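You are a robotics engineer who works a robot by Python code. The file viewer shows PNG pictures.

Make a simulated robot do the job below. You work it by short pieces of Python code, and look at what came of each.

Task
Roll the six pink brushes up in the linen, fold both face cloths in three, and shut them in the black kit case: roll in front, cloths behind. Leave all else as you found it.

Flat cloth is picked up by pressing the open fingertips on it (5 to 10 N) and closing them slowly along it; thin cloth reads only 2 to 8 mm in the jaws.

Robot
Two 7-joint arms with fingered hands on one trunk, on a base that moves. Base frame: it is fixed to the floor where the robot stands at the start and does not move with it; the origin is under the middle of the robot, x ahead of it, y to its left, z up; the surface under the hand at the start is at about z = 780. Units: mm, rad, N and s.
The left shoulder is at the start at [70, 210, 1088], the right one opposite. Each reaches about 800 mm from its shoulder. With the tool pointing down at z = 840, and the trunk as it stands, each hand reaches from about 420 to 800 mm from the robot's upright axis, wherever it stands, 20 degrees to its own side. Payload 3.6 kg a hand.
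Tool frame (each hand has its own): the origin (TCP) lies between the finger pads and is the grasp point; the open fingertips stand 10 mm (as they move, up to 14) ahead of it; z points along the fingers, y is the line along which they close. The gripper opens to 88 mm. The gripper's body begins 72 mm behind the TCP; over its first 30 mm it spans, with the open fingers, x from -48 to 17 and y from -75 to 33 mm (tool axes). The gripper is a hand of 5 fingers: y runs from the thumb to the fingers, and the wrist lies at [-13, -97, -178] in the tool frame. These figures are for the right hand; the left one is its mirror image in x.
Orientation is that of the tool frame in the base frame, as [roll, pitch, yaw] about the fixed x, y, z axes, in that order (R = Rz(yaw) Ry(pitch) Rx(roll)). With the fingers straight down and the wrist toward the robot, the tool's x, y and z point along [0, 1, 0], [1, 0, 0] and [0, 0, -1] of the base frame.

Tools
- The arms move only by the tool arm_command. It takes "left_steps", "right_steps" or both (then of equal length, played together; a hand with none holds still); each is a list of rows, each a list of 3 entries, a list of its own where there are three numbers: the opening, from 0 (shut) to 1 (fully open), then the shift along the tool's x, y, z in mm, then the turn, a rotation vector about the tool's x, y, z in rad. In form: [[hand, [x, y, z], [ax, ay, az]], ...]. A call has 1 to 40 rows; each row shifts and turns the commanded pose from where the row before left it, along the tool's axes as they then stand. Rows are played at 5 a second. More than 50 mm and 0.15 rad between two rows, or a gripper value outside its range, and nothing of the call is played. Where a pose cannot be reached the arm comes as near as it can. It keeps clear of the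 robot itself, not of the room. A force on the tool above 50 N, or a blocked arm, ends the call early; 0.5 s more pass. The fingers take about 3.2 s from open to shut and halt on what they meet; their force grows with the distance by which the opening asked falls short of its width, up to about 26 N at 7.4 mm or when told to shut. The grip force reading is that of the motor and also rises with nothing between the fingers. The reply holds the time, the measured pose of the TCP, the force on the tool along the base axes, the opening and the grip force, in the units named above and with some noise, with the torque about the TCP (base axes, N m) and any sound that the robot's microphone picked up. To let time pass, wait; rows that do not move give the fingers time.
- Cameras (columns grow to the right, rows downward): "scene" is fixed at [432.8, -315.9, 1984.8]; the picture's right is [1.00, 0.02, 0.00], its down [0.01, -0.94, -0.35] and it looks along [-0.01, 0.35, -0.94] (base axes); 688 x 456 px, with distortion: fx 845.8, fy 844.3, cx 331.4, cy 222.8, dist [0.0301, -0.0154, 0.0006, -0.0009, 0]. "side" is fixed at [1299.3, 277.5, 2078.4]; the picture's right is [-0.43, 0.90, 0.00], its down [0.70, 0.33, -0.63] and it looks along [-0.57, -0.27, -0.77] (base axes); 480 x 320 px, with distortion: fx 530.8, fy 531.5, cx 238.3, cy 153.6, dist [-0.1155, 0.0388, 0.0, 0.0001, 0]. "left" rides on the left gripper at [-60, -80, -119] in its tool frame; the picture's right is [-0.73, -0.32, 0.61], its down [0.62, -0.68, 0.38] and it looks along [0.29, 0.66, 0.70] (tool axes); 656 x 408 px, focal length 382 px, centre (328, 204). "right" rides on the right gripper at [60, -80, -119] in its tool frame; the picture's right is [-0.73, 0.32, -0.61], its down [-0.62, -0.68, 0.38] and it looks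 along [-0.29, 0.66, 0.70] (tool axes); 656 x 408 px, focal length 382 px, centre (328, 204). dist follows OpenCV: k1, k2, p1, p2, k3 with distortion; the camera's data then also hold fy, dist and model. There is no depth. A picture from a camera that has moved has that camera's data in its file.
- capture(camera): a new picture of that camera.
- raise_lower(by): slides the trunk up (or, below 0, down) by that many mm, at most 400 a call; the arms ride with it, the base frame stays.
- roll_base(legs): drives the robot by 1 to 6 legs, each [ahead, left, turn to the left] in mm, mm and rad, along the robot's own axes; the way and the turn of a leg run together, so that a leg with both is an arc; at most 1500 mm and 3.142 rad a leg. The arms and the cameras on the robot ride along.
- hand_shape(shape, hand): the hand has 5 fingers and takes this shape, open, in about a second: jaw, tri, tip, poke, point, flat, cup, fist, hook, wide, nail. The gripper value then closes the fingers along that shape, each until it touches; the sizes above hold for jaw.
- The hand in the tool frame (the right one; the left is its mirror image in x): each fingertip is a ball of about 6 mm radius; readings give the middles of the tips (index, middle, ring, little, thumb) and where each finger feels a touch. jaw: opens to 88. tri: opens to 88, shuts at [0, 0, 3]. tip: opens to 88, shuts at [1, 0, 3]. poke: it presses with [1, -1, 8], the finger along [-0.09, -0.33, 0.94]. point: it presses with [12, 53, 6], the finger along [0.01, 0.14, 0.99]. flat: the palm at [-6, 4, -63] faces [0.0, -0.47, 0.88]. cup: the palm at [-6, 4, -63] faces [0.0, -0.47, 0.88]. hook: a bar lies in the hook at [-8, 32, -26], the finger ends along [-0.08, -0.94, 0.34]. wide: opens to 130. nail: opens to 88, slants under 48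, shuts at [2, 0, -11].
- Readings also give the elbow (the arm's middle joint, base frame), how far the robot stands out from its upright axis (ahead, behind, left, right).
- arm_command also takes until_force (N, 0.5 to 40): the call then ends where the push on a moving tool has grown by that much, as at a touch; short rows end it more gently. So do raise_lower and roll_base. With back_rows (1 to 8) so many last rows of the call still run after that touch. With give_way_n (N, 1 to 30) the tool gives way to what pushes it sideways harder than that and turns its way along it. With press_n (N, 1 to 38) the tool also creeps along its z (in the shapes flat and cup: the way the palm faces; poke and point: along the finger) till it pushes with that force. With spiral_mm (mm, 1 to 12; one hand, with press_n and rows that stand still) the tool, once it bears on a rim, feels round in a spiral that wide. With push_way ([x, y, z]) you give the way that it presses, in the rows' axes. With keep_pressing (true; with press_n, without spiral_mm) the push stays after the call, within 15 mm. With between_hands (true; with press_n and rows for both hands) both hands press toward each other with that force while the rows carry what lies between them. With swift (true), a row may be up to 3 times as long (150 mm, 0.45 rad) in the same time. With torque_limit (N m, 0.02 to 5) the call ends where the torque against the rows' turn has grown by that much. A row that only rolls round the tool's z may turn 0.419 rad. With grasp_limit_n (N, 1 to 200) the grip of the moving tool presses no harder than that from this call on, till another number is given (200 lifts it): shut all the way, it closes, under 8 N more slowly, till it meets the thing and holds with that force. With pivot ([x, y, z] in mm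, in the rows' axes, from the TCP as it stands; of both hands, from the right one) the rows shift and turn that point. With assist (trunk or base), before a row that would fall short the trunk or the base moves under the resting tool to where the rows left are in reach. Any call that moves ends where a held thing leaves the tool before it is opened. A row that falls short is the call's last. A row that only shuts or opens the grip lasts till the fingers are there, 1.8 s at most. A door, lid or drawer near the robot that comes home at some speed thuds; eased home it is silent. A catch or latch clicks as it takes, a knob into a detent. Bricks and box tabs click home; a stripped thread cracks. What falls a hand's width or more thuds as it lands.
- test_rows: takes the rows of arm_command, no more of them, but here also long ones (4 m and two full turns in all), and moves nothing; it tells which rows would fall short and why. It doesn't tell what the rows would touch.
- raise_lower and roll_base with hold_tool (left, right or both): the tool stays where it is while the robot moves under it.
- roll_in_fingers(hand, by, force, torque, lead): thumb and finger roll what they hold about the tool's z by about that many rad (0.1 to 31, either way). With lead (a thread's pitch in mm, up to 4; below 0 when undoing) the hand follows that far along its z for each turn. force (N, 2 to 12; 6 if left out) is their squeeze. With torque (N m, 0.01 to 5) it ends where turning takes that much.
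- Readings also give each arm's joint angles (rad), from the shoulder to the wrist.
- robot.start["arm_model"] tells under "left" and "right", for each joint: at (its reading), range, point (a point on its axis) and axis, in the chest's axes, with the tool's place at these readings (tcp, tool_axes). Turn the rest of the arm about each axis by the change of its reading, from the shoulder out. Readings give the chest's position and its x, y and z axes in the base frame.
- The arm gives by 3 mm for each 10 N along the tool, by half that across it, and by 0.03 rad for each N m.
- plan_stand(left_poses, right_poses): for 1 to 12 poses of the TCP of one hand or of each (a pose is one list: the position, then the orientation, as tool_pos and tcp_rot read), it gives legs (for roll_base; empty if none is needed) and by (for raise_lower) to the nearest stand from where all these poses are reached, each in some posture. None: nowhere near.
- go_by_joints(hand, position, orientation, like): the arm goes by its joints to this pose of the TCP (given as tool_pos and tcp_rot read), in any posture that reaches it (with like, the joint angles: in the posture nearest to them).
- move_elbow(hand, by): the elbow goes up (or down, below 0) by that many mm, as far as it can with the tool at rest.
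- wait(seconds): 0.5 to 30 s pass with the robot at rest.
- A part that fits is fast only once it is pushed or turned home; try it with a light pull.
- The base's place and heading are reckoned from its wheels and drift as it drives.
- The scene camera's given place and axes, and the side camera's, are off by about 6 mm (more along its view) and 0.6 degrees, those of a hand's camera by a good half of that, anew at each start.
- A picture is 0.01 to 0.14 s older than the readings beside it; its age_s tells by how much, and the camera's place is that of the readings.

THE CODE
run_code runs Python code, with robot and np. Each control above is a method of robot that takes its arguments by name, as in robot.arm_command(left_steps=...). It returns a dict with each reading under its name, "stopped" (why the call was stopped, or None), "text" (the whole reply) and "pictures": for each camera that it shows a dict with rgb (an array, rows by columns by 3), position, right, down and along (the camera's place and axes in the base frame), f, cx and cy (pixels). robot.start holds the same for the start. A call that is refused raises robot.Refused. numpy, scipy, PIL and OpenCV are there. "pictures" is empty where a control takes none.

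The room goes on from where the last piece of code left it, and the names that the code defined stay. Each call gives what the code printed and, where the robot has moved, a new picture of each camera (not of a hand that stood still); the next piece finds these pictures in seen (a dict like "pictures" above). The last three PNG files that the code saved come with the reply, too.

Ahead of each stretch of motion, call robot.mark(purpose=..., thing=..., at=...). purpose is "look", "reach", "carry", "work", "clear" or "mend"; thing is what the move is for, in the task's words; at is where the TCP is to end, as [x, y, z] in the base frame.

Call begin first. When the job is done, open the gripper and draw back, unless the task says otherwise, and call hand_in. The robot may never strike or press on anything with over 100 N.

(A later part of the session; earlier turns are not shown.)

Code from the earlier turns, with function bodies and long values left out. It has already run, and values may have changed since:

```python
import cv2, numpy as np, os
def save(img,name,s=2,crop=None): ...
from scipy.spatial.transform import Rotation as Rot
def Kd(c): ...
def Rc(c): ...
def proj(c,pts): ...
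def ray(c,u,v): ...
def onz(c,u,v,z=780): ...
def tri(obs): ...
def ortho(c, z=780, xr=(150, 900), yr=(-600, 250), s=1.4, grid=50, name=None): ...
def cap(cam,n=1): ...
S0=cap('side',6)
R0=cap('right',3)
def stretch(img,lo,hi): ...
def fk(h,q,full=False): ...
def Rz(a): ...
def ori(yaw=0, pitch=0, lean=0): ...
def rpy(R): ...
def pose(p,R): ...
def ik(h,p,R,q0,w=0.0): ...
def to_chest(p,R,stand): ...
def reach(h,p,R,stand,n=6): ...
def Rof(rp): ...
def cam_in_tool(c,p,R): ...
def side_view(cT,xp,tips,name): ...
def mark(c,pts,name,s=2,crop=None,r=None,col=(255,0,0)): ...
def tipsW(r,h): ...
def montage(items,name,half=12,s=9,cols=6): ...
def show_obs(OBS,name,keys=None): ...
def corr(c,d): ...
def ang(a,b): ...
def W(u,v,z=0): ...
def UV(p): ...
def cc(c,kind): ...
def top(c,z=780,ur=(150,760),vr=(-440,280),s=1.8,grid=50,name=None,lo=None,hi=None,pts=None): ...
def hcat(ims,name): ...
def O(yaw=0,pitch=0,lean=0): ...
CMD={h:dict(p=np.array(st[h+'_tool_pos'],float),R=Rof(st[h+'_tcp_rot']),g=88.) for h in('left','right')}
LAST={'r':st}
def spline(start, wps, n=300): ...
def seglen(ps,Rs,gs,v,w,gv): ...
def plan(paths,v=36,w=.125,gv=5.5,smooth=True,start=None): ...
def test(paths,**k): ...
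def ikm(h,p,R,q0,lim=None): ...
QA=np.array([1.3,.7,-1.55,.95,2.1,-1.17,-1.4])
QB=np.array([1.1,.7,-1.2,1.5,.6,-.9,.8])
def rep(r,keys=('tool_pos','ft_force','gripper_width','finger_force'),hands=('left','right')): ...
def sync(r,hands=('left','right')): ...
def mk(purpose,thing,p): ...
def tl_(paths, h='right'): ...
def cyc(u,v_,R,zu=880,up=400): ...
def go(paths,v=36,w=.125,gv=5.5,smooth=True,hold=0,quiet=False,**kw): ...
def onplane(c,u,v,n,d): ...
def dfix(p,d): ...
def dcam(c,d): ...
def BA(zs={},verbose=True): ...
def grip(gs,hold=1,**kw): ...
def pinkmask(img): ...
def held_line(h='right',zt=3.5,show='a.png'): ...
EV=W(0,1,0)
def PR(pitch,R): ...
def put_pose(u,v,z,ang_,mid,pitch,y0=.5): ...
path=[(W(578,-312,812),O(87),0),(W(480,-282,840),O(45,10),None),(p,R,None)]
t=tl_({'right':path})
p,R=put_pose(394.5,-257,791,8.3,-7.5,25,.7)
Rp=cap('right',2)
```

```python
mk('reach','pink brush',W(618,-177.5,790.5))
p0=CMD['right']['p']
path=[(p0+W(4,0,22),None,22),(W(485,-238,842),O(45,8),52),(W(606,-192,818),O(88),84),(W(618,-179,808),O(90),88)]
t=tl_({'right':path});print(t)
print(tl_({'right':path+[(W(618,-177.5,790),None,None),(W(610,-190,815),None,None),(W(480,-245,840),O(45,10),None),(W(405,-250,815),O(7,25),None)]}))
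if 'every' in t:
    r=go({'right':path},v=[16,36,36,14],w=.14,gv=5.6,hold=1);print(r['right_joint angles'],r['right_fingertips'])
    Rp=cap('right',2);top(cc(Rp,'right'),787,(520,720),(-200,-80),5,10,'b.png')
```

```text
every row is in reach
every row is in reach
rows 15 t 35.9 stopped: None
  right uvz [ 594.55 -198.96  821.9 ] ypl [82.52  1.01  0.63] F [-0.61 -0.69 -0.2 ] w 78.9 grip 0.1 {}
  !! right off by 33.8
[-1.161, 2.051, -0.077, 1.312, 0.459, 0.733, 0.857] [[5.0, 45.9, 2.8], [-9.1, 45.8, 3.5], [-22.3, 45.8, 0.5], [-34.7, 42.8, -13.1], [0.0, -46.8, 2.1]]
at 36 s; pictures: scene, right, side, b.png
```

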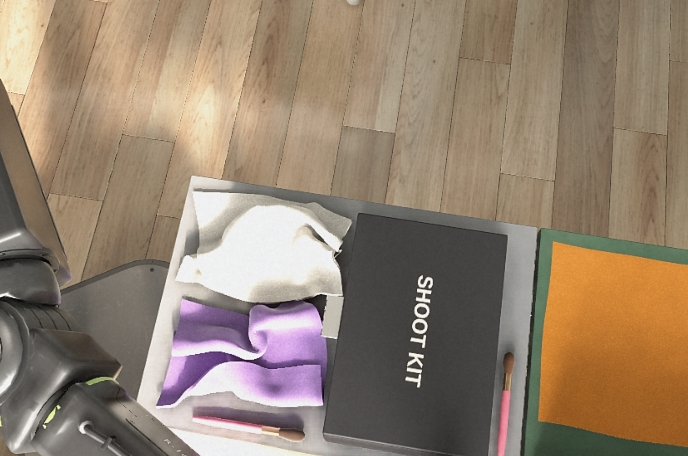

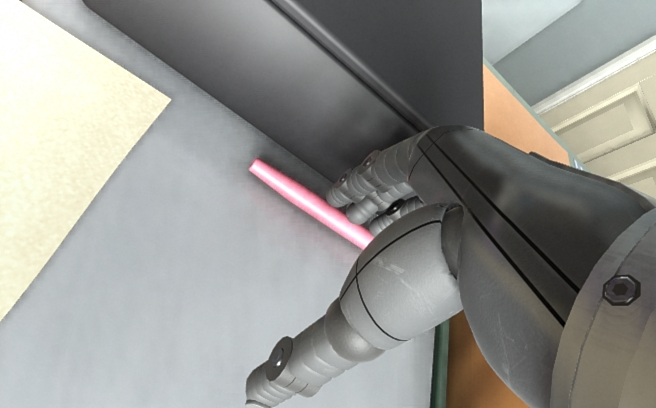

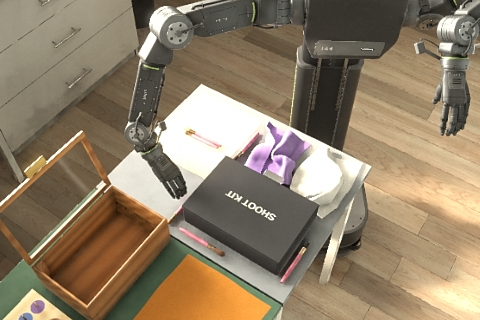

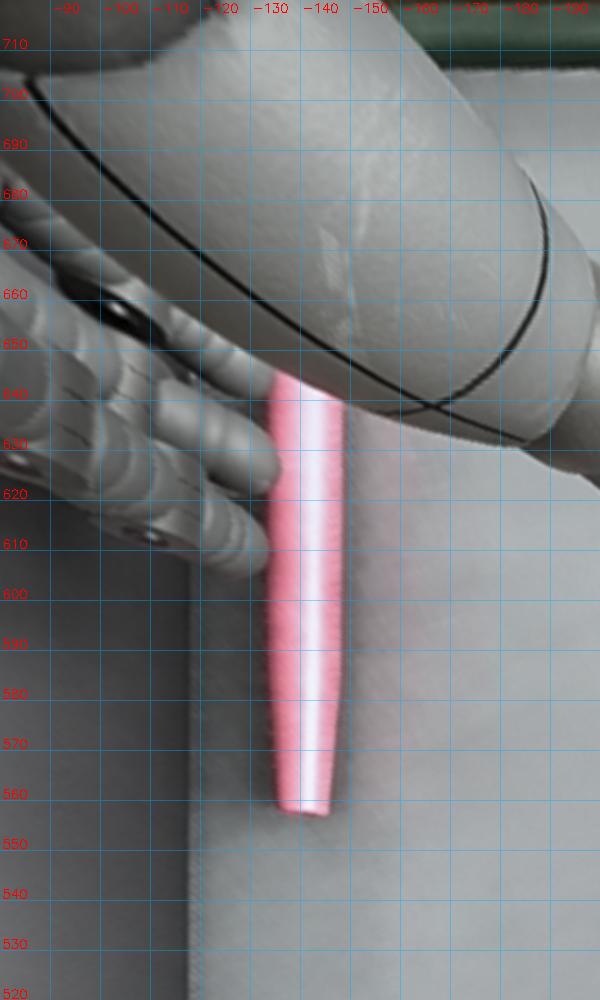

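```python
print('\n'.join(l for l in r['text'].split('\n') if not l.startswith('left')))
sync(r,['right']);CMD['right']['g']=80
print(tl_({'right':[(W(618,-179,808),O(90),88),(W(618,-177.5,790),None,None)]}))
print(tl_({'right':[(W(606,-179,808),O(90),88),(W(606,-177.5,790),None,None)]}))
print(tl_({'right':[(W(612,-179,808),O(90,0,-6),88),(W(612,-177.5,790),None,None)]}))
def stand_now():
    r=LAST['r'];c=r['chest position'];ax=r['chest axes'][0];return (c[0],c[1],np.arctan2(ax[1],ax[0]),c[2])
for q0 in (np.array(r['right_joint angles']),QA,np.array([.54,1.46,-1,1.3,2.3,-1.1,-1.75]),np.array([1.3,.9,-1.8,1.2,-.5,.9,1.3])):
    print(ikm('right',*to_chest(W(618,-177.5,790),O(90),stand_now()),q0))
```

```text
time: 35.9
right_tool_pos: [559.6, -282.7, 821.9]
right_tcp_rot: [-3.124, -0.011, 2.866]
right_ft_force: [-0.7, -0.6, -0.2]
right_torque: [0.07, -0.08, -0.04]
right_gripper_width: 78.9
right_finger_force: 0.1
right_shape: jaw
right_fingertips: [[5.0, 45.9, 2.8], [-9.1, 45.8, 3.5], [-22.3, 45.8, 0.5], [-34.7, 42.8, -13.1], [0.0, -46.8, 2.1]]
right_joint angles: [-1.161, 2.051, -0.077, 1.312, 0.459, 0.733, 0.857]
right_elbow: [381.0, -342.0, 1242.0]
right hand out of reach, approached as far as the arm can: row 12 (row 12: joint 1 at its end (1 is at the shoulder); short by 4.0 mm and 0.017 rad)
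right joints allow a turn about the tool's z of: [2.094, 0.0]
trunk travel left (down, up): [-748.0, 192.0]
robot x, y, heading: [-13.8, 9.3, 0.434]
stands out: [510.0, 270.0, 480.0, 630.0]
chest position: [-9.3, 8.8, 1212.4]
chest axes: [[0.908, 0.4189, -0.0017], [-0.4189, 0.908, 0.001], [0.0019, -0.0002, 1.0]]
right hand would fall short: row 1, 2 (row 1: joint 1 at its end (1 is at the shoulder); short by 33.0 mm and 0.122 rad; another posture of the arm reaches the last pose; with assist the robot looks for a place from which the rows are in reach)
right hand would fall short: row 1, 2 (row 1: joint 1 at its end (1 is at the shoulder); short by 26.0 mm and 0.122 rad; another posture of the arm reaches the last pose; with assist the robot looks for a place from which the rows are in reach)
right hand would fall short: row 1, 2 (row 1: joint 1 at its end (1 is at the shoulder); short by 28.0 mm and 0.157 rad; another posture of the arm reaches the last pose; with assist the robot looks for a place from which the rows are in reach)
(array([-1.5 ,  2.24,  0.  ,  1.05,  0.71,  0.93,  0.72]), np.float64(1.4075657566691169), np.float64(-0.34421219488219346))
(array([ 0.59,  1.23, -1.08,  1.03,  2.32, -0.97, -1.69]), np.float64(0.0006367917699671916), np.float64(0.43898302948017887))
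(array([ 0.59,  1.23, -1.08,  1.03,  2.32, -0.97, -1.69]), np.float64(0.0006367893568360412), np.float64(0.4389833015115877))
(array([ 1.06,  1.25, -1.8 ,  1.03, -0.46,  0.88,  1.29]), np.float64(0.0002370995732126238), np.float64(0.5344135485914995))
at 36 s; pictures: scene, side
```

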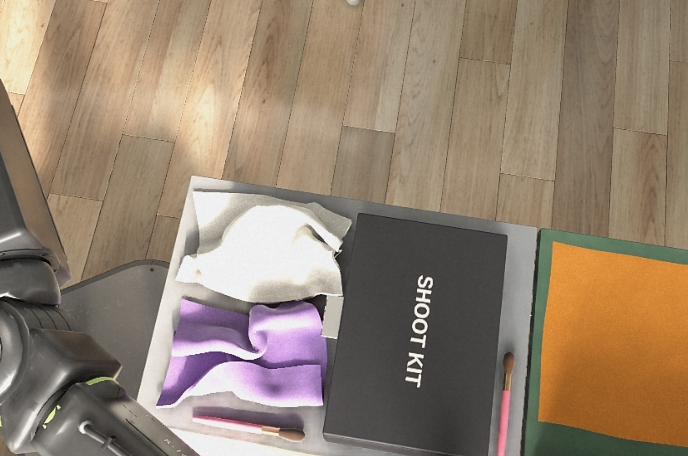

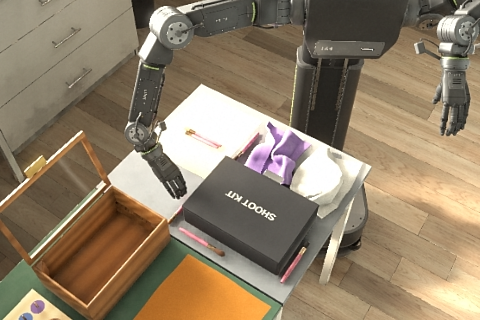

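```python
def jpath(h,q0,q1,n=9):
    sd=stand_now();f=lambda p:UV(Rz(sd[2])@p+[sd[0],sd[1],sd[3]])
    for s in np.linspace(0,1,n):
        T,A,pts,_=fk(h,q0+(q1-q0)*s,True);print(round(s,2),'tcp',f(T),'wrist',f(pts[5]),'elbow',f(pts[3]))
qn=np.array(r['right_joint angles'])
for pa,Ra,pb,Rb in [(W(560,-230,900),O(80),W(600,-210,900),O(90)),(W(540,-260,890),O(80),W(590,-220,900),O(90))]:
    qa,e=ik('right',*to_chest(pa,Ra,stand_now()),qn,.5)
    qb,e2,m=ikm('right',*to_chest(pb,Rb,stand_now()),np.array([1.06,1.25,-1.8,1.03,-.46,.88,1.29]))
    print(qa,e,qb,e2,m);jpath('right',qa,qb)
```

```text
[-0.63  2.15 -0.62  1.59  0.59  0.77  0.74] 0.0024166559643431086 [ 1.27  1.55 -1.72  1.35 -0.75  1.02  1.57] 0.0007232892726452584 0.3985064503809632
0.0 tcp [ 560. -230.  900.] wrist [ 555.62 -327.54 1077.82] elbow [ 397.89 -295.44 1322.25]
0.12 tcp [ 562.58 -257.53  921.27] wrist [ 550.92 -359.49 1096.27] elbow [ 370.95 -327.37 1324.82]
0.25 tcp [ 558.34 -276.53  928.9 ] wrist [ 543.97 -383.58 1100.62] elbow [ 347.16 -354.77 1315.31]
0.38 tcp [ 552.41 -284.89  925.59] wrist [ 539.53 -397.14 1094.08] elbow [ 329.3  -375.81 1296.57]
0.5 tcp [ 548.86 -282.31  915.63] wrist [ 540.97 -398.78 1081.53] elbow [ 319.22 -389.32 1272.29]
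0.62 tcp [ 550.54 -270.29  903.84] wrist [ 549.89 -388.58 1068.65] elbow [ 317.61 -394.9  1246.59]
0.75 tcp [ 559.16 -251.74  894.82] wrist [ 566.09 -368.   1060.91] elbow [ 324.04 -392.95 1223.53]
0.88 tcp [ 575.58 -230.36  892.45] wrist [ 587.91 -339.64 1062.91] elbow [ 336.97 -384.57 1206.68]
1.0 tcp [ 600. -210.  900.] wrist [ 612.6  -306.86 1077.8 ] elbow [ 354.03 -371.46 1198.74]
[-0.62  2.13 -0.73  1.59  0.65  0.82  0.63] 0.002803424038745927 [-0.49  1.78 -0.24  1.38 -0.34  0.9   1.31] 0.00036336503035217535 0.5183095534639138
0.0 tcp [ 540. -260.  890.] wrist [ 535.63 -357.54 1067.83] elbow [ 394.19 -303.2  1318.23]
0.12 tcp [ 541.53 -246.65  889.23] wrist [ 544.86 -349.42 1064.11] elbow [ 391.4  -311.42 1310.4 ]
0.25 tcp [ 544.24 -235.82  889.32] wrist [ 554.01 -341.81 1062.03] elbow [ 388.48 -319.19 1302.33]
0.38 tcp [ 548.29 -227.46  890.06] wrist [ 563.   -334.89 1061.51] elbow [ 385.43 -326.51 1294.01]
0.5 tcp [ 553.78 -221.48  891.29] wrist [ 571.75 -328.87 1062.46] elbow [ 382.28 -333.38 1285.47]
0.62 tcp [ 560.75 -217.8   892.92] wrist [ 580.17 -323.92 1064.72] elbow [ 379.02 -339.79 1276.72]
0.75 tcp [ 569.18 -216.36  894.91] wrist [ 588.18 -320.18 1068.16] elbow [ 375.68 -345.75 1267.76]
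0.88 tcp [ 578.98 -217.1   897.26] wrist [ 595.69 -317.79 1072.58] elbow [ 372.25 -351.25 1258.62]
1.0 tcp [ 590. -220.  900.] wrist [ 602.6  -316.85 1077.81] elbow [ 368.75 -356.28 1249.31]
at 36 s; pictures: none, as the robot has not moved
```

```python
_go=go
def go(paths,check=True,**k):
    pk={a:k[a] for a in('v','w','gv','smooth') if a in k}
    if check:
        t=test(paths,**{'gv':5.5,**pk})
        if 'would fall short' in t:
            print('NOT RUN:','\n'.join(l for l in t.split('\n') if 'fingertips' not in l));raise RuntimeError('short')
    r=_go(paths,**k)
    for l in r['text'].split('\n'):
        if 'out of reach' in l: print('  !!',l);sync(r,paths.keys());raise RuntimeError('short')
        if 'sound' in l or 'heard' in l: print('  ',l)
    return r
pa,Ra=W(580,-215,862),O(82);pb,Rb=W(606,-205,862),O(90)
qa,e=ik('right',*to_chest(pa,Ra,stand_now()),qn,.5)
qb,e2=ik('right',*to_chest(pb,Rb,stand_now()),np.array([1.1,1.3,-1.7,1.2,-.5,.9,1.3]),.5)
print(qa,qb,e,e2);jpath('right',qa,qb,7)
mk('reach','pink brush',W(618,-177.5,790.5))
r=go({'right':[(pa,Ra,88)]},v=25)
r=robot.go_by_joints(hand='right',position=[float(x) for x in pb],orientation=[float(x) for x in rpy(Rb)],like=[float(x) for x in qb]);rep(r,hands=['right']);print(r['right_joint angles'])
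CMD['right'].update(p=pb,R=Rb)
r=go({'right':[(W(616,-184,822),None,88),(W(618,-179,806),O(90),88)]},v=[28,12],hold=1);print(r['right_joint angles'],r['right_fingertips'])
Rp=cap('right',2);top(cc(Rp,'right'),787,(520,720),(-200,-80),5,10,'b.png')
print(UV(tipsW(r,'right')))
```

```text
[-0.86  2.05 -0.35  1.44  0.47  0.74  0.83] [ 1.15  1.47 -1.7   1.26 -0.66  0.96  1.47] 0.0014599717573364655 0.0008898847806932115
0.0 tcp [ 580. -215.  862.] wrist [ 579.02 -312.64 1039.82] elbow [ 411.38 -298.42 1279.3 ]
0.17 tcp [ 586.87 -264.17  892.05] wrist [ 572.66 -361.34 1069.57] elbow [ 379.15 -335.97 1287.66]
0.33 tcp [ 579.04 -292.39  896.46] wrist [ 560.71 -393.01 1071.66] elbow [ 351.85 -365.49 1274.83]
0.5 tcp [ 569.95 -294.97  883.28] wrist [ 555.65 -401.26 1055.48] elbow [ 336.22 -382.66 1248.24]
0.67 tcp [ 568.85 -274.71  865.45] wrist [ 564.3  -385.13 1035.57] elbow [ 335.36 -385.71 1217.89]
0.83 tcp [ 580.36 -240.74  855.36] wrist [ 586.93 -349.14 1026.7 ] elbow [ 348.27 -375.67 1194.02]
1.0 tcp [ 606. -205.  862.] wrist [ 618.6  -301.86 1039.8 ] elbow [ 370.31 -356.1  1184.93]
rows 2 t 36.9 stopped: None
  right uvz [ 580.84 -215.11  861.4 ] ypl [81.88 -0.32 -0.29] F [-0.07 -0.92 -0.1 ] w 80.5 grip 0.1 {}
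t 40.8 stopped: None
  right uvz [ 606.12 -204.85  862.  ] ypl [90.07  0.09  0.17] F [ 0.47 -1.14 -0.3 ] w 80.5 grip 0.0 {}
[1.056, 1.477, -1.592, 1.267, -0.684, 0.967, 1.482]
rows 5 t 42.1 stopped: None
  right uvz [ 618.05 -178.55  805.7 ] ypl [90.07  0.09  0.17] F [ 0.72 -0.8   0.2 ] w 80.5 grip 0.1 {}
[0.963, 1.306, -1.597, 1.1, -0.604, 0.906, 1.391] [[4.7, 50.1, 2.1], [-9.0, 50.2, 2.7], [-23.0, 50.6, 0.0], [-36.3, 45.5, -14.2], [-0.1, -49.7, 1.1]]
[[ 613.28 -128.46  803.53]
 [ 626.98 -128.34  802.89]
 [ 640.98 -127.92  805.55]
 [ 654.33 -132.98  819.72]
 [ 618.21 -228.25  804.68]]
at 42 s; pictures: scene, right, side, b.png
```

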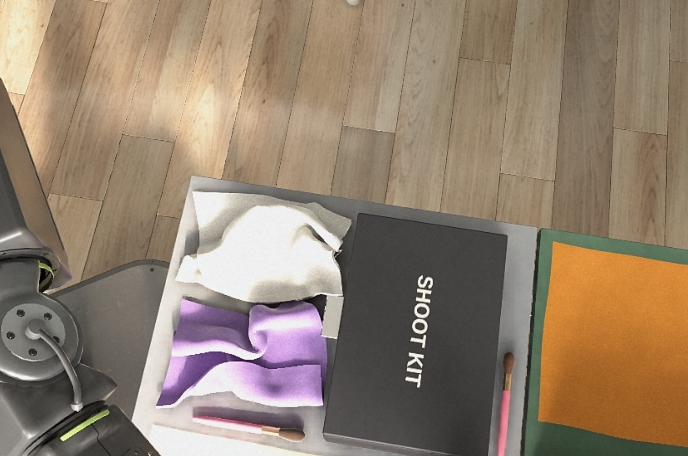

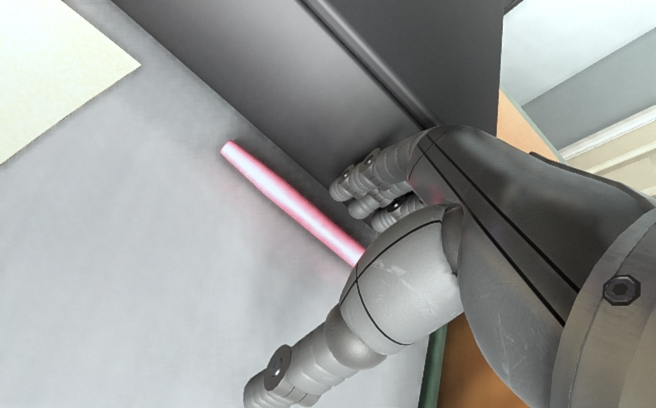

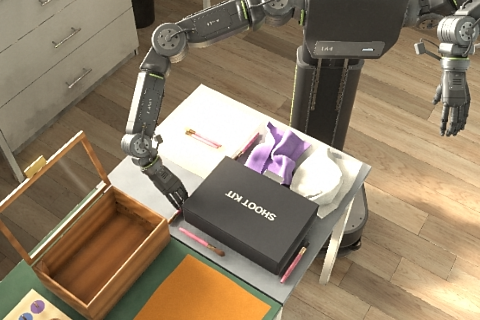

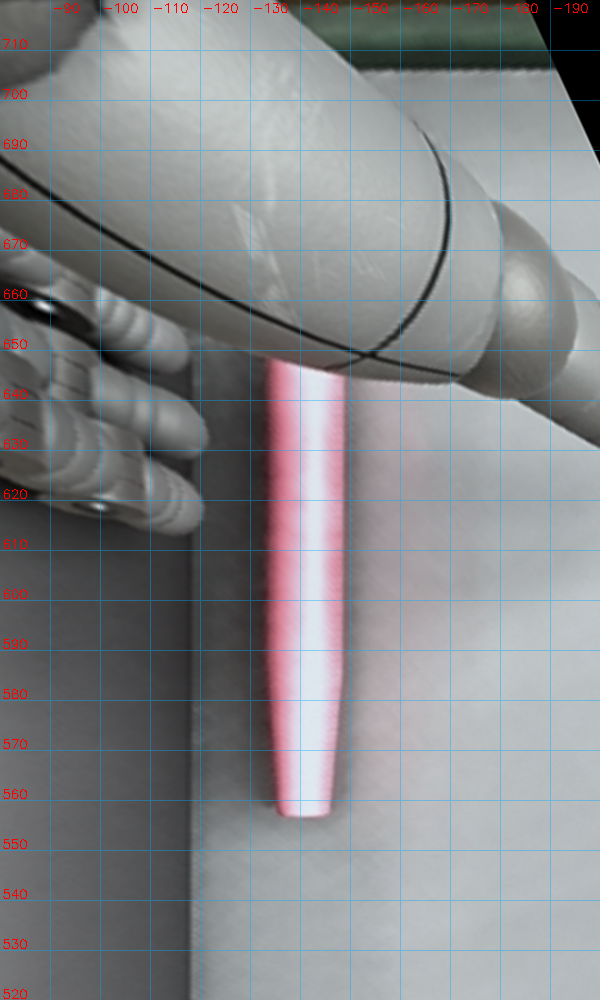

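```python
r=go({'right':[(W(618,-177.8,790.3),None,88)]},v=4,until_force=4)
if r['right_tool_pos'][2]<792.5:
    r=grip({'right':0},hold=2,grasp_limit_n=10);print(r['right_fingertips']);held_line()
```

```text
rows 4 t 45.6 stopped: None
  right uvz [ 618.27 -177.31  790.9 ] ypl [90.07  0.09  0.17] F [ 0.06 -1.1   0.3 ] w 80.5 grip 0.0 {}
t 49.4 stopped: None
  right uvz [ 618.19 -177.42  790.9 ] ypl [90.07  0.09  0.17] F [-0.08 -0.82  0.4 ] w 6.9 grip 10.0 {'right_touch': [[4.7, 5.5, 3.1], [-9.1, 4.0, 3.2], [-22.3, 4.2, 1.8], None, [1.2, -7.2, 3.6]]}
[[4.9, 8.4, 3.8], [-9.4, 9.5, 3.3], [-22.9, 7.5, -0.7], [-36.0, 5.3, -10.0], [0.6, -10.9, 2.3]]
at 49 s; pictures: scene, right, side, a.png
```

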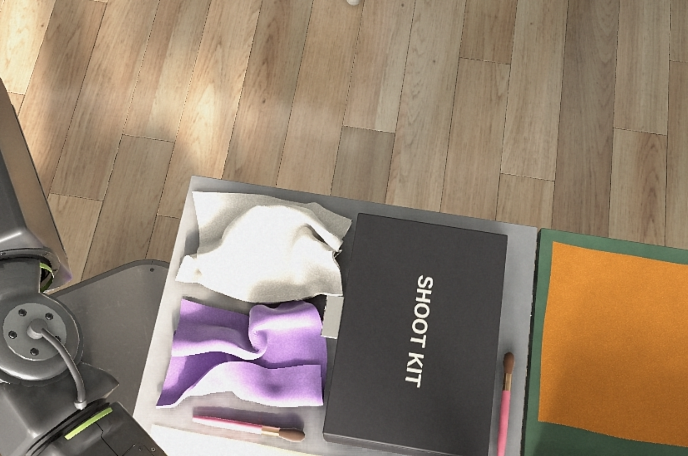

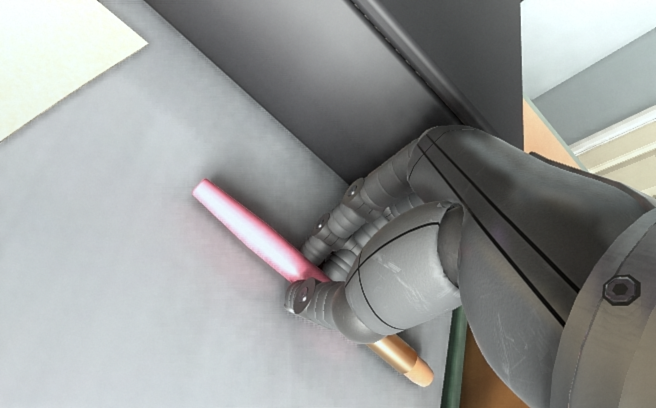

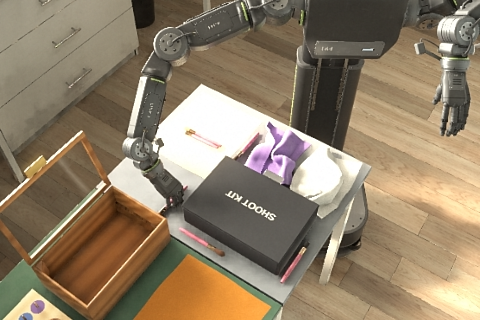

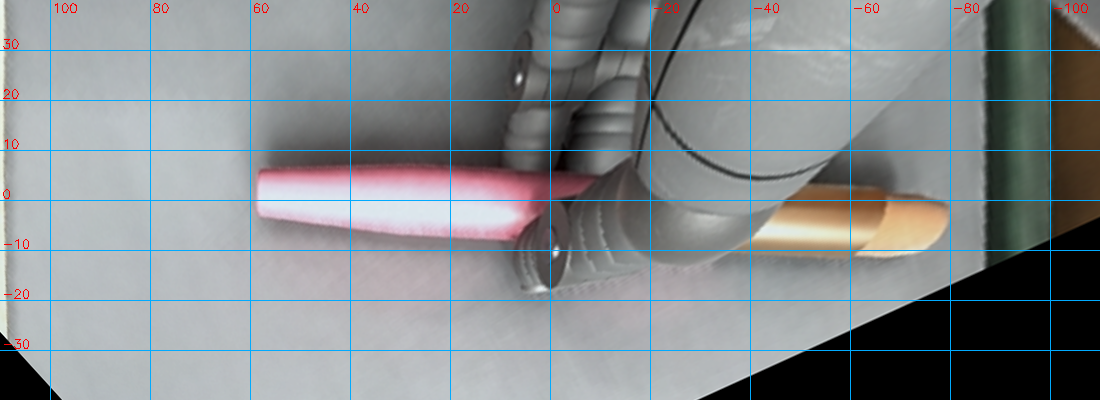

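```python
def lay(u,z,ang_,mid,y0,pitch=25,open_=17):
    p,R=put_pose(u,-257,z-3,ang_,mid,pitch,y0)
    r=go({'right':[(p,R,0)]},v=2.5,until_force=3)
    mk('clear','pink brush',CMD['right']['p']+[0,0,25])
    r=go({'right':[(CMD['right']['p']+[0,0,1.5],None,open_)]},gv=6,hold=2)
    Rp=cap('right',2);top(cc(Rp,'right'),787,(340,460),(-360,-160),5,20,'b.png');return r
p,R=put_pose(405,-257,802,3.8,-10.5,25,-1.2)
mk('carry','pink brush',p-[0,0,8])
path=[(W(612,-183,812),O(87),0),(W(500,-236,836),O(45,12),None),(p+W(4,0,12),R,None),(p,R,None)]
r=go({'right':path},v=[18,36,32,12],w=.14);print(r['right_joint angles'])
r=lay(405,794,3.8,-10.5,-1.2)
```

```text
rows 14 t 54.0 stopped: None
  right uvz [ 407.62 -246.24  805.4 ] ypl [ 4.37 25.18  1.77] F [-0.75 -0.41 -0.7 ] w 7.1 grip 10.0 {'right_touch': [[4.9, 3.6, 2.8], [-9.4, 3.6, 2.9], [-22.3, 4.7, 4.1], None, [-0.3, -7.2, 3.9]]}
[-0.548, 1.99, -0.754, 2.138, 0.15, -0.34, 2.238]
rows 5 t 55.6 stopped: None
  right uvz [ 407.02 -245.62  795.3 ] ypl [ 4.48 25.18  1.77] F [-0.78 -0.92  1.7 ] w 7.6 grip 10.4 {'right_touch': [[4.5, 4.6, 3.2], [-8.3, 3.8, 3.4], [-23.1, 4.0, 3.2], None, [0.4, -8.9, 4.0]]}
rows 5 t 57.7 stopped: None
  right uvz [ 407.59 -246.04  795.8 ] ypl [ 4.48 25.18  1.77] F [-1.09 -0.87 -0.4 ] w 17.7 grip 0.0 {}
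at 58 s; pictures: scene, right, side, b.png
```

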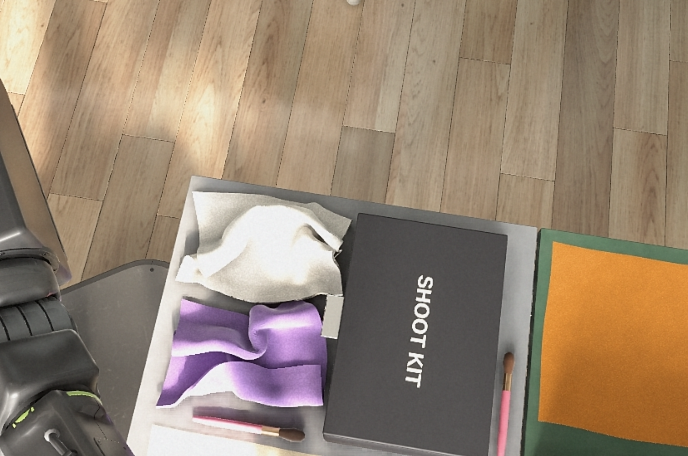

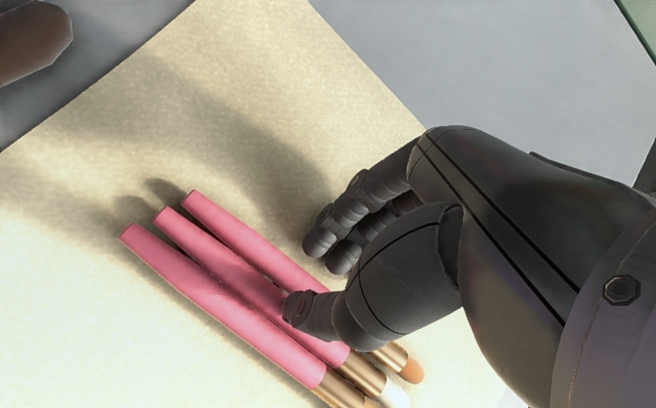

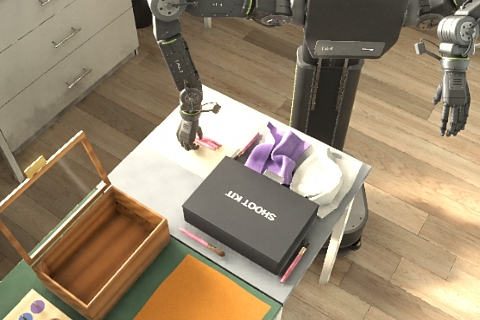

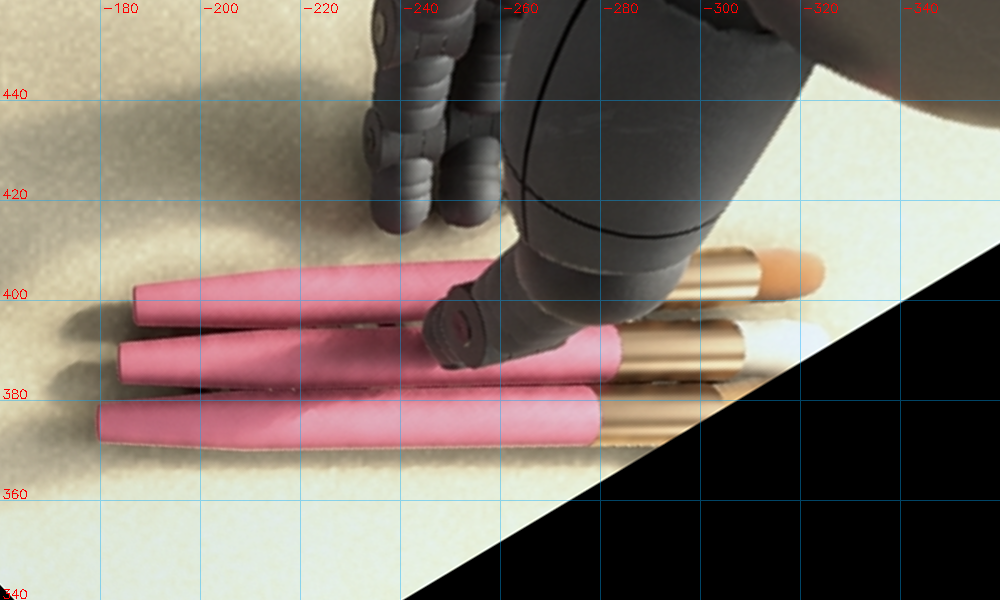

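```python
qn=np.array(r['right_joint angles'])
pa,Ra=W(420,-240,900),O(4,22)
pb,Rb=W(706,-38,915),O(0,4)
qa,e=ik('right',*to_chest(pa,Ra,stand_now()),qn,.5);print(qa,e)
for q0 in (QB,np.array([1,.2,-.3,1,-.2,-.9,.5])):
    qb,e2,m=ikm('right',*to_chest(pb,Rb,stand_now()),q0);print(qb,e2,m)
jpath('right',qa,qb,11)
print(ikm('right',*to_chest(W(700,-38,791),Rb,stand_now()),qb))
print(tl_({'right':[(pa,Ra,42),(W(560,-150,915),O(0,10),None),(pb,Rb,None),(W(700,-38,791),None,None)]}))
```

```text
[-0.29  2.3  -0.92  2.33  0.19 -0.26  2.29] 0.0010397020107858507
[ 1.59  1.08 -1.96  1.47  1.03 -0.93  1.26] 0.0002511007593077106 0.4842713837150905
[ 1.47  1.1  -1.79  1.47  0.99 -0.98  1.22] 0.029187560335543483 0.4326587854315951
0.0 tcp [ 420. -240.  900.] wrist [ 397.69 -254.21 1101.12] elbow [ 352.91 -297.63 1387.07]
0.1 tcp [ 460.41 -255.04  894.76] wrist [ 411.47 -270.61 1091.01] elbow [ 333.4  -336.   1365.39]
0.2 tcp [ 492.92 -265.41  884.73] wrist [ 425.65 -279.92 1075.56] elbow [ 319.94 -365.41 1334.73]
0.3 tcp [ 520.35 -267.16  870.24] wrist [ 442.08 -280.13 1056.94] elbow [ 314.19 -384.55 1298.59]
0.4 tcp [ 545.5  -257.85  853.82] wrist [ 462.01 -270.15 1038.29] elbow [ 316.86 -392.76 1260.89]
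0.5 tcp [ 570.51 -236.93  839.31] wrist [ 485.79 -249.9  1023.17] elbow [ 327.71 -390.16 1225.64]
0.6 tcp [ 596.53 -205.7   830.83] wrist [ 512.91 -220.3  1015.07] elbow [ 345.56 -377.51 1196.55]
0.7 tcp [ 623.81 -166.79  831.99] wrist [ 542.08 -183.11 1016.94] elbow [ 368.42 -356.22 1176.72]
0.8 tcp [ 651.89 -123.6   845.49] wrist [ 571.44 -140.67 1030.93] elbow [ 393.69 -328.19 1168.38]
0.9 tcp [679.76 -79.62 872.92] wrist [ 598.8   -95.61 1058.24] elbow [ 418.37 -295.61 1172.69]
1.0 tcp [706.01 -38.03 915.01] wrist [ 621.8   -50.62 1099.14] elbow [ 439.39 -260.81 1189.7 ]
(array([ 1.18,  0.95, -1.78,  1.25,  0.83, -0.75,  1.36]), np.float64(4.738801154603915e-05), np.float64(0.6604924618221887))
every row is in reach
at 58 s; pictures: scene, side
```

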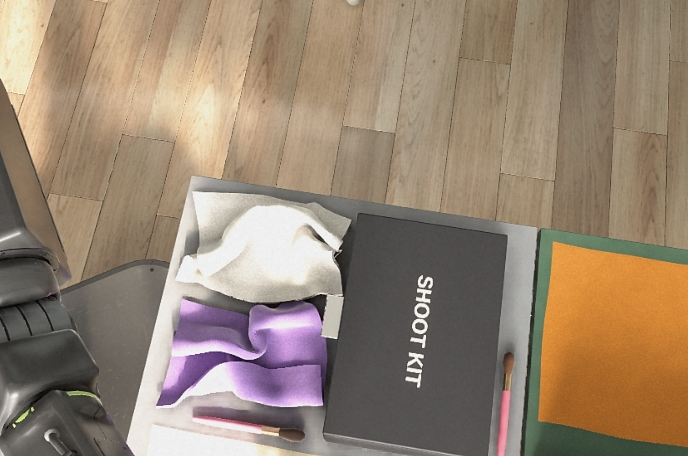

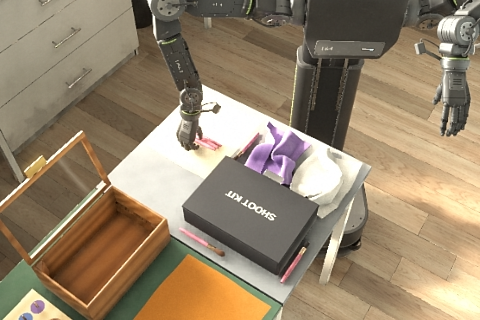

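```python
print('box top',UV(tri([(cc(S0,'side'),166.7,219),(cc(R0,'right'),260,113)])[0]))
mk('reach','pink brush',W(700,-38,791.5))
p0=CMD['right']['p']
path=[(p0+W(4,0,24),None,22),(W(455,-222,893),O(3,18),32),(W(600,-95,912),O(0,9),42),(W(700,-40,900),O(0,4),42),(W(706,-38,868),O(0,4),42)]
full=test({'right':path+[(W(706,-38,810),None,None),(W(700,-38,791),None,None)]});print(full.split('\n')[0])
r=go({'right':path},v=[16,36,40,36,20],w=.14,hold=1);print(r['right_joint angles'],r['right_fingertips'])
Rp=cap('right',2);Cp=cap('scene',2)
top(cc(Rp,'right'),787,(630,760),(-130,70),5,10,'b.png')
mark(cc(Cp,'scene'),tipsW(r,'right'),'a.png',5,(420,320,600,456),r=6)
```

```text
box top [ 727.73 -105.76  891.04]
right hand would fall short: row 13, 14, 15 (row 13: joint 1, 2 at its end (1 is at the shoulder); short by 11.0 mm and 0.0 rad; another posture of the arm reaches the last pose; with assist the robot looks for a place from which the rows are in reach)
NOT RUN: right hand would fall short: row 14 (row 14: joint 1, 2 at its end (1 is at the shoulder); short by 5.0 mm and 0.0 rad; another posture of the arm reaches the last pose; with assist the robot looks for a place from which the rows are in reach)
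Traceback (most recent call last):
  File "code37", line 7, in <module>
    r=go({'right':path},v=[16,36,40,36,20],w=.14,hold=1);print(r['right_joint angles'],r['right_fingertips'])
  File "code33", line 8, in go
    print('NOT RUN:','\n'.join(l for l in t.split('\n') if 'fingertips' not in l));raise RuntimeError('short')
                                                                                   ^^^^^^^^^^^^^^^^^^^^^^^^^^^
RuntimeError: short
at 58 s; pictures: scene, side
```

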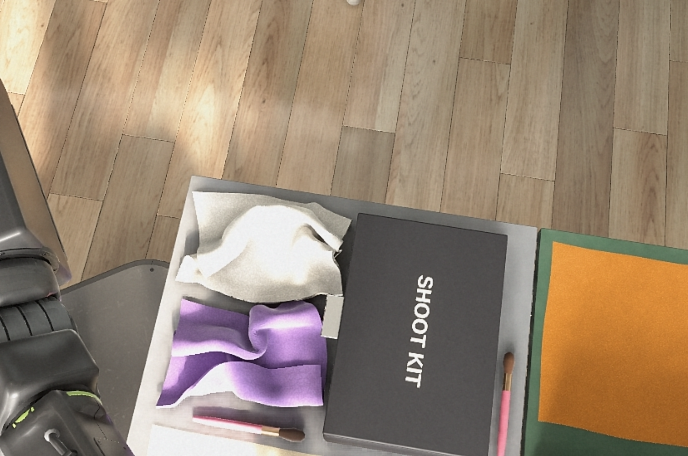

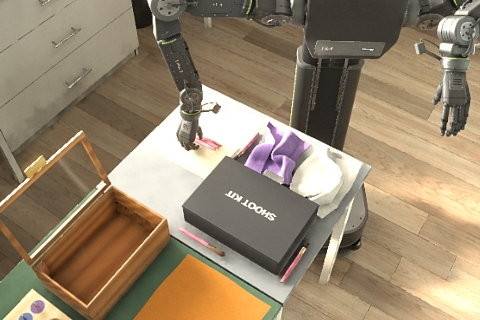

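```python
tail=[(W(700,-40,902),O(0,4),42),(W(706,-38,868),O(0,4),42),(W(706,-38,810),None,None),(W(700,-38,791),None,None)]
for via in [[(W(520,-235,880),O(3,5),32),(W(620,-130,905),O(0,4),42)],[(W(540,-250,860),O(3,0),32),(W(620,-150,900),O(0,0),42)],[(W(500,-210,890),O(3,0),32),(W(620,-110,905),O(0,0),42)],[(W(560,-230,860),O(3,0),32),(W(630,-150,900),O(0,0),42)]]:
    print(test({'right':[(p0+W(4,0,24),None,22)]+via+tail},v=36,w=.14,gv=5.5).split('\n')[0][:110])
for pa,Ra,pb,Rb in [(W(420,-240,900),O(4,22),W(600,-130,935),O(0,4)),(W(470,-220,900),O(4,12),W(620,-120,930),O(0,4))]:
    qa,e=ik('right',*to_chest(pa,Ra,stand_now()),qn,.5)
    qb,e2=ik('right',*to_chest(pb,Rb,stand_now()),np.array([1.5,1.2,-1.9,1.7,.8,-.9,1.4]),.5);print(qa,qb,e,e2)
    jpath('right',qa,qb,7)
```

```text
right hand would fall short: row 13, 14, 15 (row 13: joint 1, 2 at its end (1 is at the shoulder); short by 11
every row is in reach
right hand would fall short: row 13, 14, 15 (row 13: joint 1, 2 at its end (1 is at the shoulder); short by 12
every row is in reach
[-0.29  2.3  -0.92  2.33  0.19 -0.26  2.29] [ 1.54  1.56 -1.86  2.02  0.86 -1.06  1.29] 0.0010397020107858507 0.0006772758339423194
0.0 tcp [ 420. -240.  900.] wrist [ 397.69 -254.21 1101.12] elbow [ 352.91 -297.63 1387.07]
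0.17 tcp [ 466.1  -255.91  906.55] wrist [ 405.51 -269.32 1099.68] elbow [ 315.72 -348.84 1366.64]
0.33 tcp [ 498.02 -259.86  903.61] wrist [ 416.48 -270.28 1089.07] elbow [ 292.24 -385.33 1327.78]
0.5 tcp [ 523.91 -245.47  895.86] wrist [ 434.48 -255.08 1077.69] elbow [ 286.53 -404.31 1281.39]
0.67 tcp [ 549.04 -213.61  893.06] wrist [ 459.51 -225.31 1074.72] elbow [ 298.3  -405.98 1239.1 ]
0.83 tcp [ 574.79 -171.62  904.36] wrist [ 488.3  -185.66 1087.33] elbow [ 323.25 -393.3  1211.01]
1.0 tcp [ 600. -130.  935.] wrist [ 515.79 -142.6  1119.13] elbow [ 353.99 -371.31 1203.79]
[-0.27  2.22 -0.83  2.3   0.16 -0.42  2.31] [ 1.55  1.49 -1.87  1.93  0.87 -1.03  1.28] 0.001001638960086864 0.0005559102682660245
0.0 tcp [ 470. -220.  900.] wrist [ 413.2  -236.62 1094.03] elbow [ 354.26 -311.88 1370.64]
0.17 tcp [ 508.36 -244.63  909.17] wrist [ 423.58 -254.5  1093.2 ] elbow [ 321.02 -357.77 1347.11]
0.33 tcp [ 532.7  -252.59  904.79] wrist [ 436.02 -257.33 1083.06] elbow [ 302.   -388.31 1307.86]
0.5 tcp [ 552.52 -238.55  894.45] wrist [ 454.62 -243.13 1072.06] elbow [ 300.29 -401.45 1263.81]
0.67 tcp [ 573.24 -205.31  889.63] wrist [ 479.66 -213.85 1069.41] elbow [ 314.81 -398.03 1226.12]
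0.83 tcp [ 596.09 -161.99  899.84] wrist [ 508.22 -174.68 1082.24] elbow [ 340.7  -381.46 1204.04]
1.0 tcp [ 620. -120.  930.] wrist [ 535.79 -132.6  1114.13] elbow [ 370.43 -357.04 1203.2 ]
at 58 s; pictures: scene, side
```

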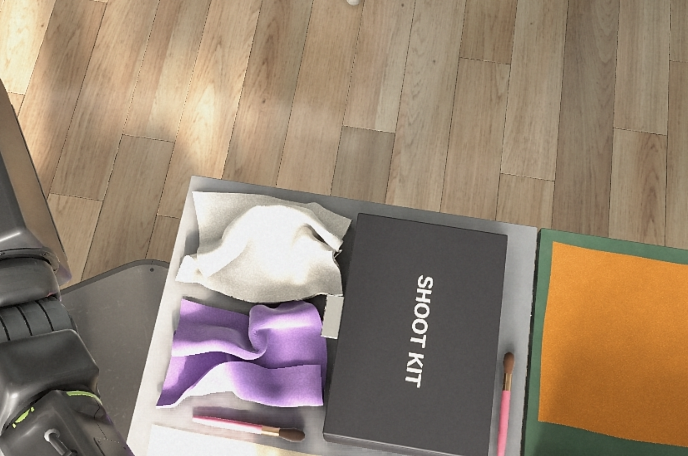

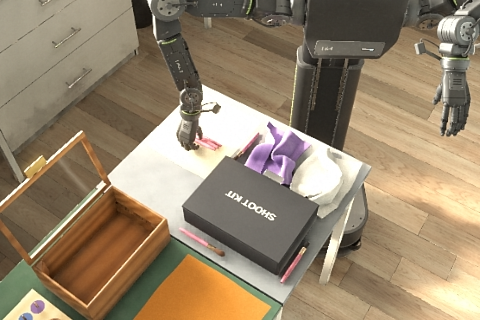

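```python
path=[(p0+W(4,0,24),None,22),(W(560,-230,860),O(3,0),32),(W(628,-148,903),O(0,0),42),(W(698,-42,905),O(0,4),42),(W(706,-38,868),O(0,4),42)]
full=test({'right':path+[(W(706,-38,810),None,None),(W(700,-38,791),None,None)]},v=36,w=.14,gv=5.5);print(full.split('\n')[0])
assert 'every' in full
r=go({'right':path},v=[16,36,36,36,20],w=.14,hold=1);print(r['right_joint angles'],r['right_fingertips'])
Rp=cap('right',2);Cp=cap('scene',2)
top(cc(Rp,'right'),787,(630,760),(-130,70),5,10,'b.png')
mark(cc(Cp,'scene'),tipsW(r,'right'),'a.png',5,(420,320,600,456),r=6)
```

```text
every row is in reach
rows 16 t 62.9 stopped: None
  right uvz [706.32 -37.53 868.9 ] ypl [-0.01  3.93 -0.23] F [-0.15 -0.33  0.3 ] w 41.6 grip 0.0 {}
[0.73, 0.967, -0.813, 1.421, 0.661, -1.164, 0.976] [[4.4, 26.5, 3.0], [-10.3, 27.1, 3.4], [-23.4, 26.5, 0.6], [-35.5, 28.2, -10.2], [0.3, -28.0, 2.6]]
at 63 s; pictures: scene, right, side, b.png, a.png
```

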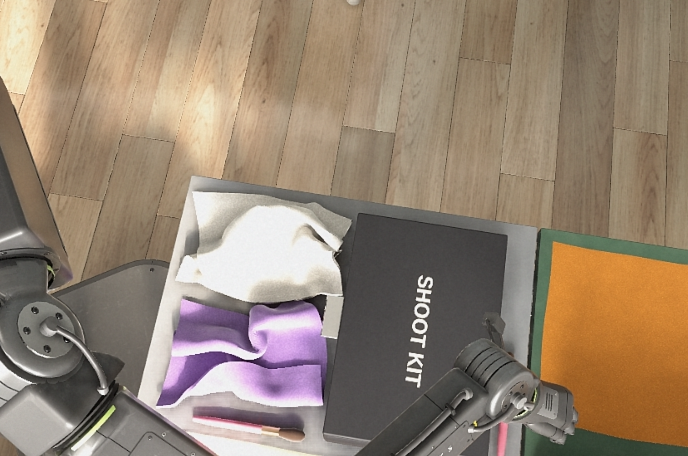

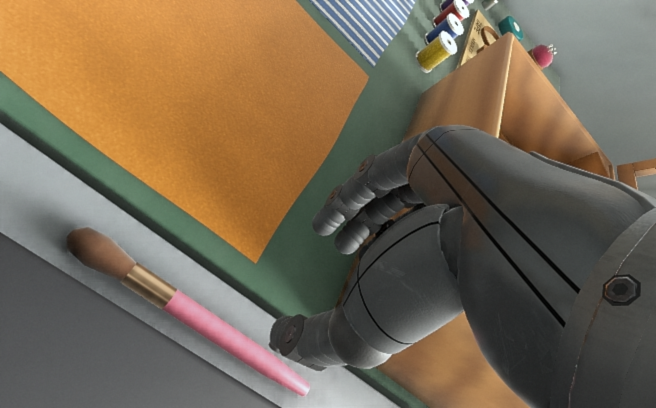

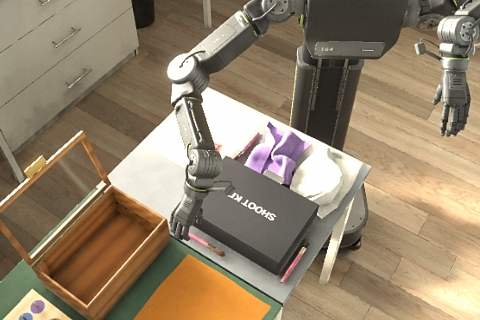

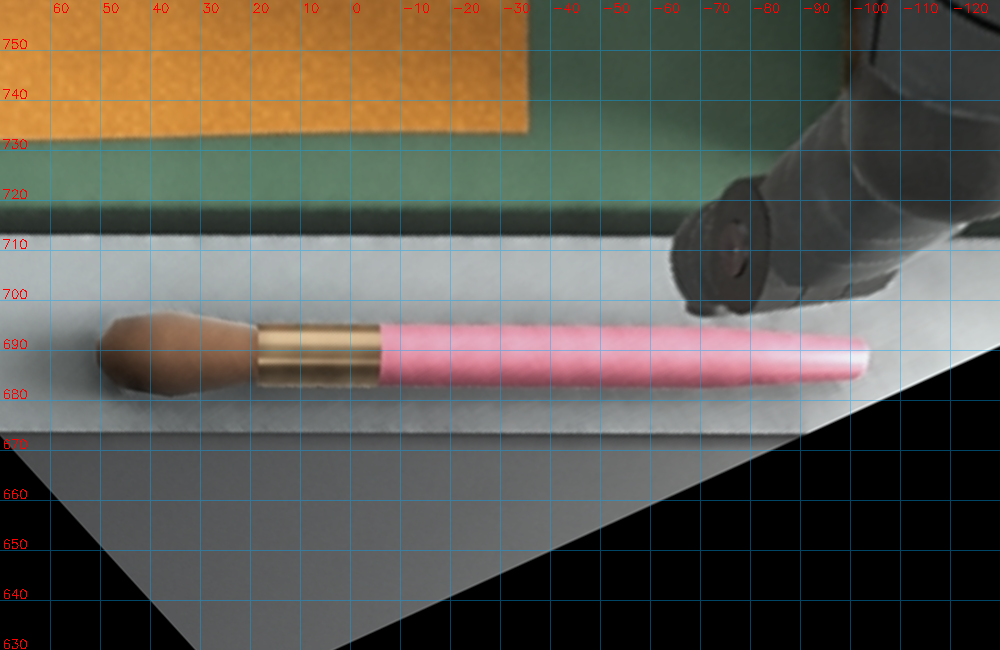

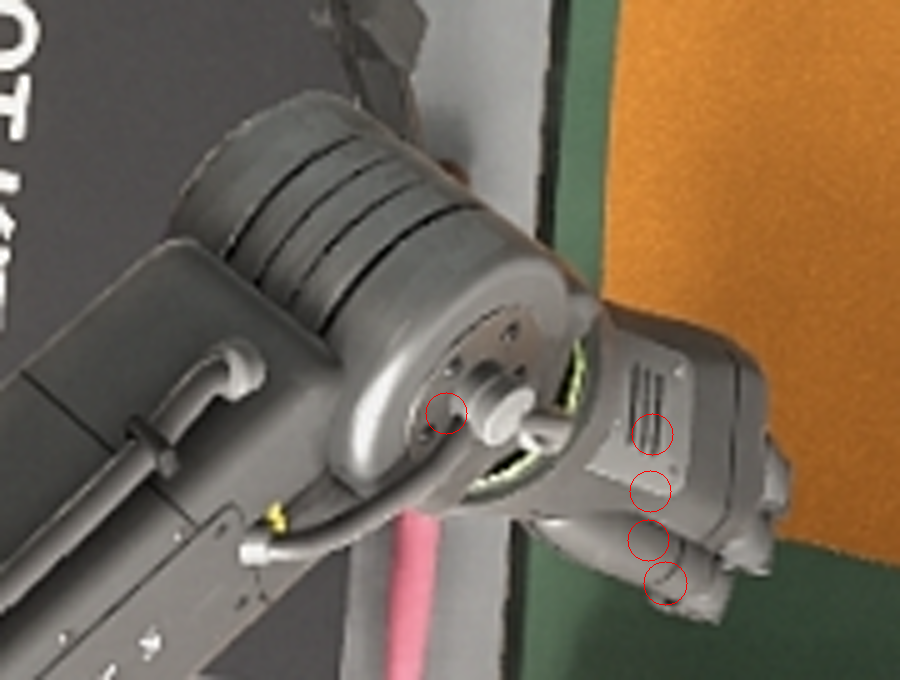

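```python
r=go({'right':[(W(706,-35,825),None,42),(W(702.6,-34,805),None,42)]},v=[22,12])
r=go({'right':[(W(702.6,-34,792),None,42)]},v=4,until_force=4)
if r['right_tool_pos'][2]<794.5:
    r=go({'right':[(W(702.6,-34,791),None,0)]},gv=6,hold=2,grasp_limit_n=10);print(r['right_fingertips']);held_line()
```

```text
rows 4 t 64.3 stopped: None
  right uvz [702.2  -33.58 805.4 ] ypl [-0.01  3.93 -0.23] F [-0.04 -0.41  0.2 ] w 41.6 grip 0.0 {}
rows 4 t 65.6 stopped: None
  right uvz [702.37 -33.36 792.8 ] ypl [-0.01  3.82 -0.17] F [ 0.21 -0.78  0.5 ] w 41.6 grip 0.0 {}
rows 9 t 69.3 stopped: None
  right uvz [702.58 -33.43 792.3 ] ypl [-0.01  3.82 -0.17] F [-0.01 -0.61  0.5 ] w 12.7 grip 10.0 {'right_touch': [[4.6, 8.2, 2.9], [-10.1, 6.0, 2.8], [-22.7, 5.1, 3.4], None, [1.0, -5.2, 2.6]]}
[[3.8, 10.5, 3.0], [-9.7, 11.0, 2.1], [-22.9, 7.7, 0.5], [-35.8, 9.2, -10.2], [1.2, -8.6, 2.4]]
at 69 s; pictures: scene, right, side, a.png
```

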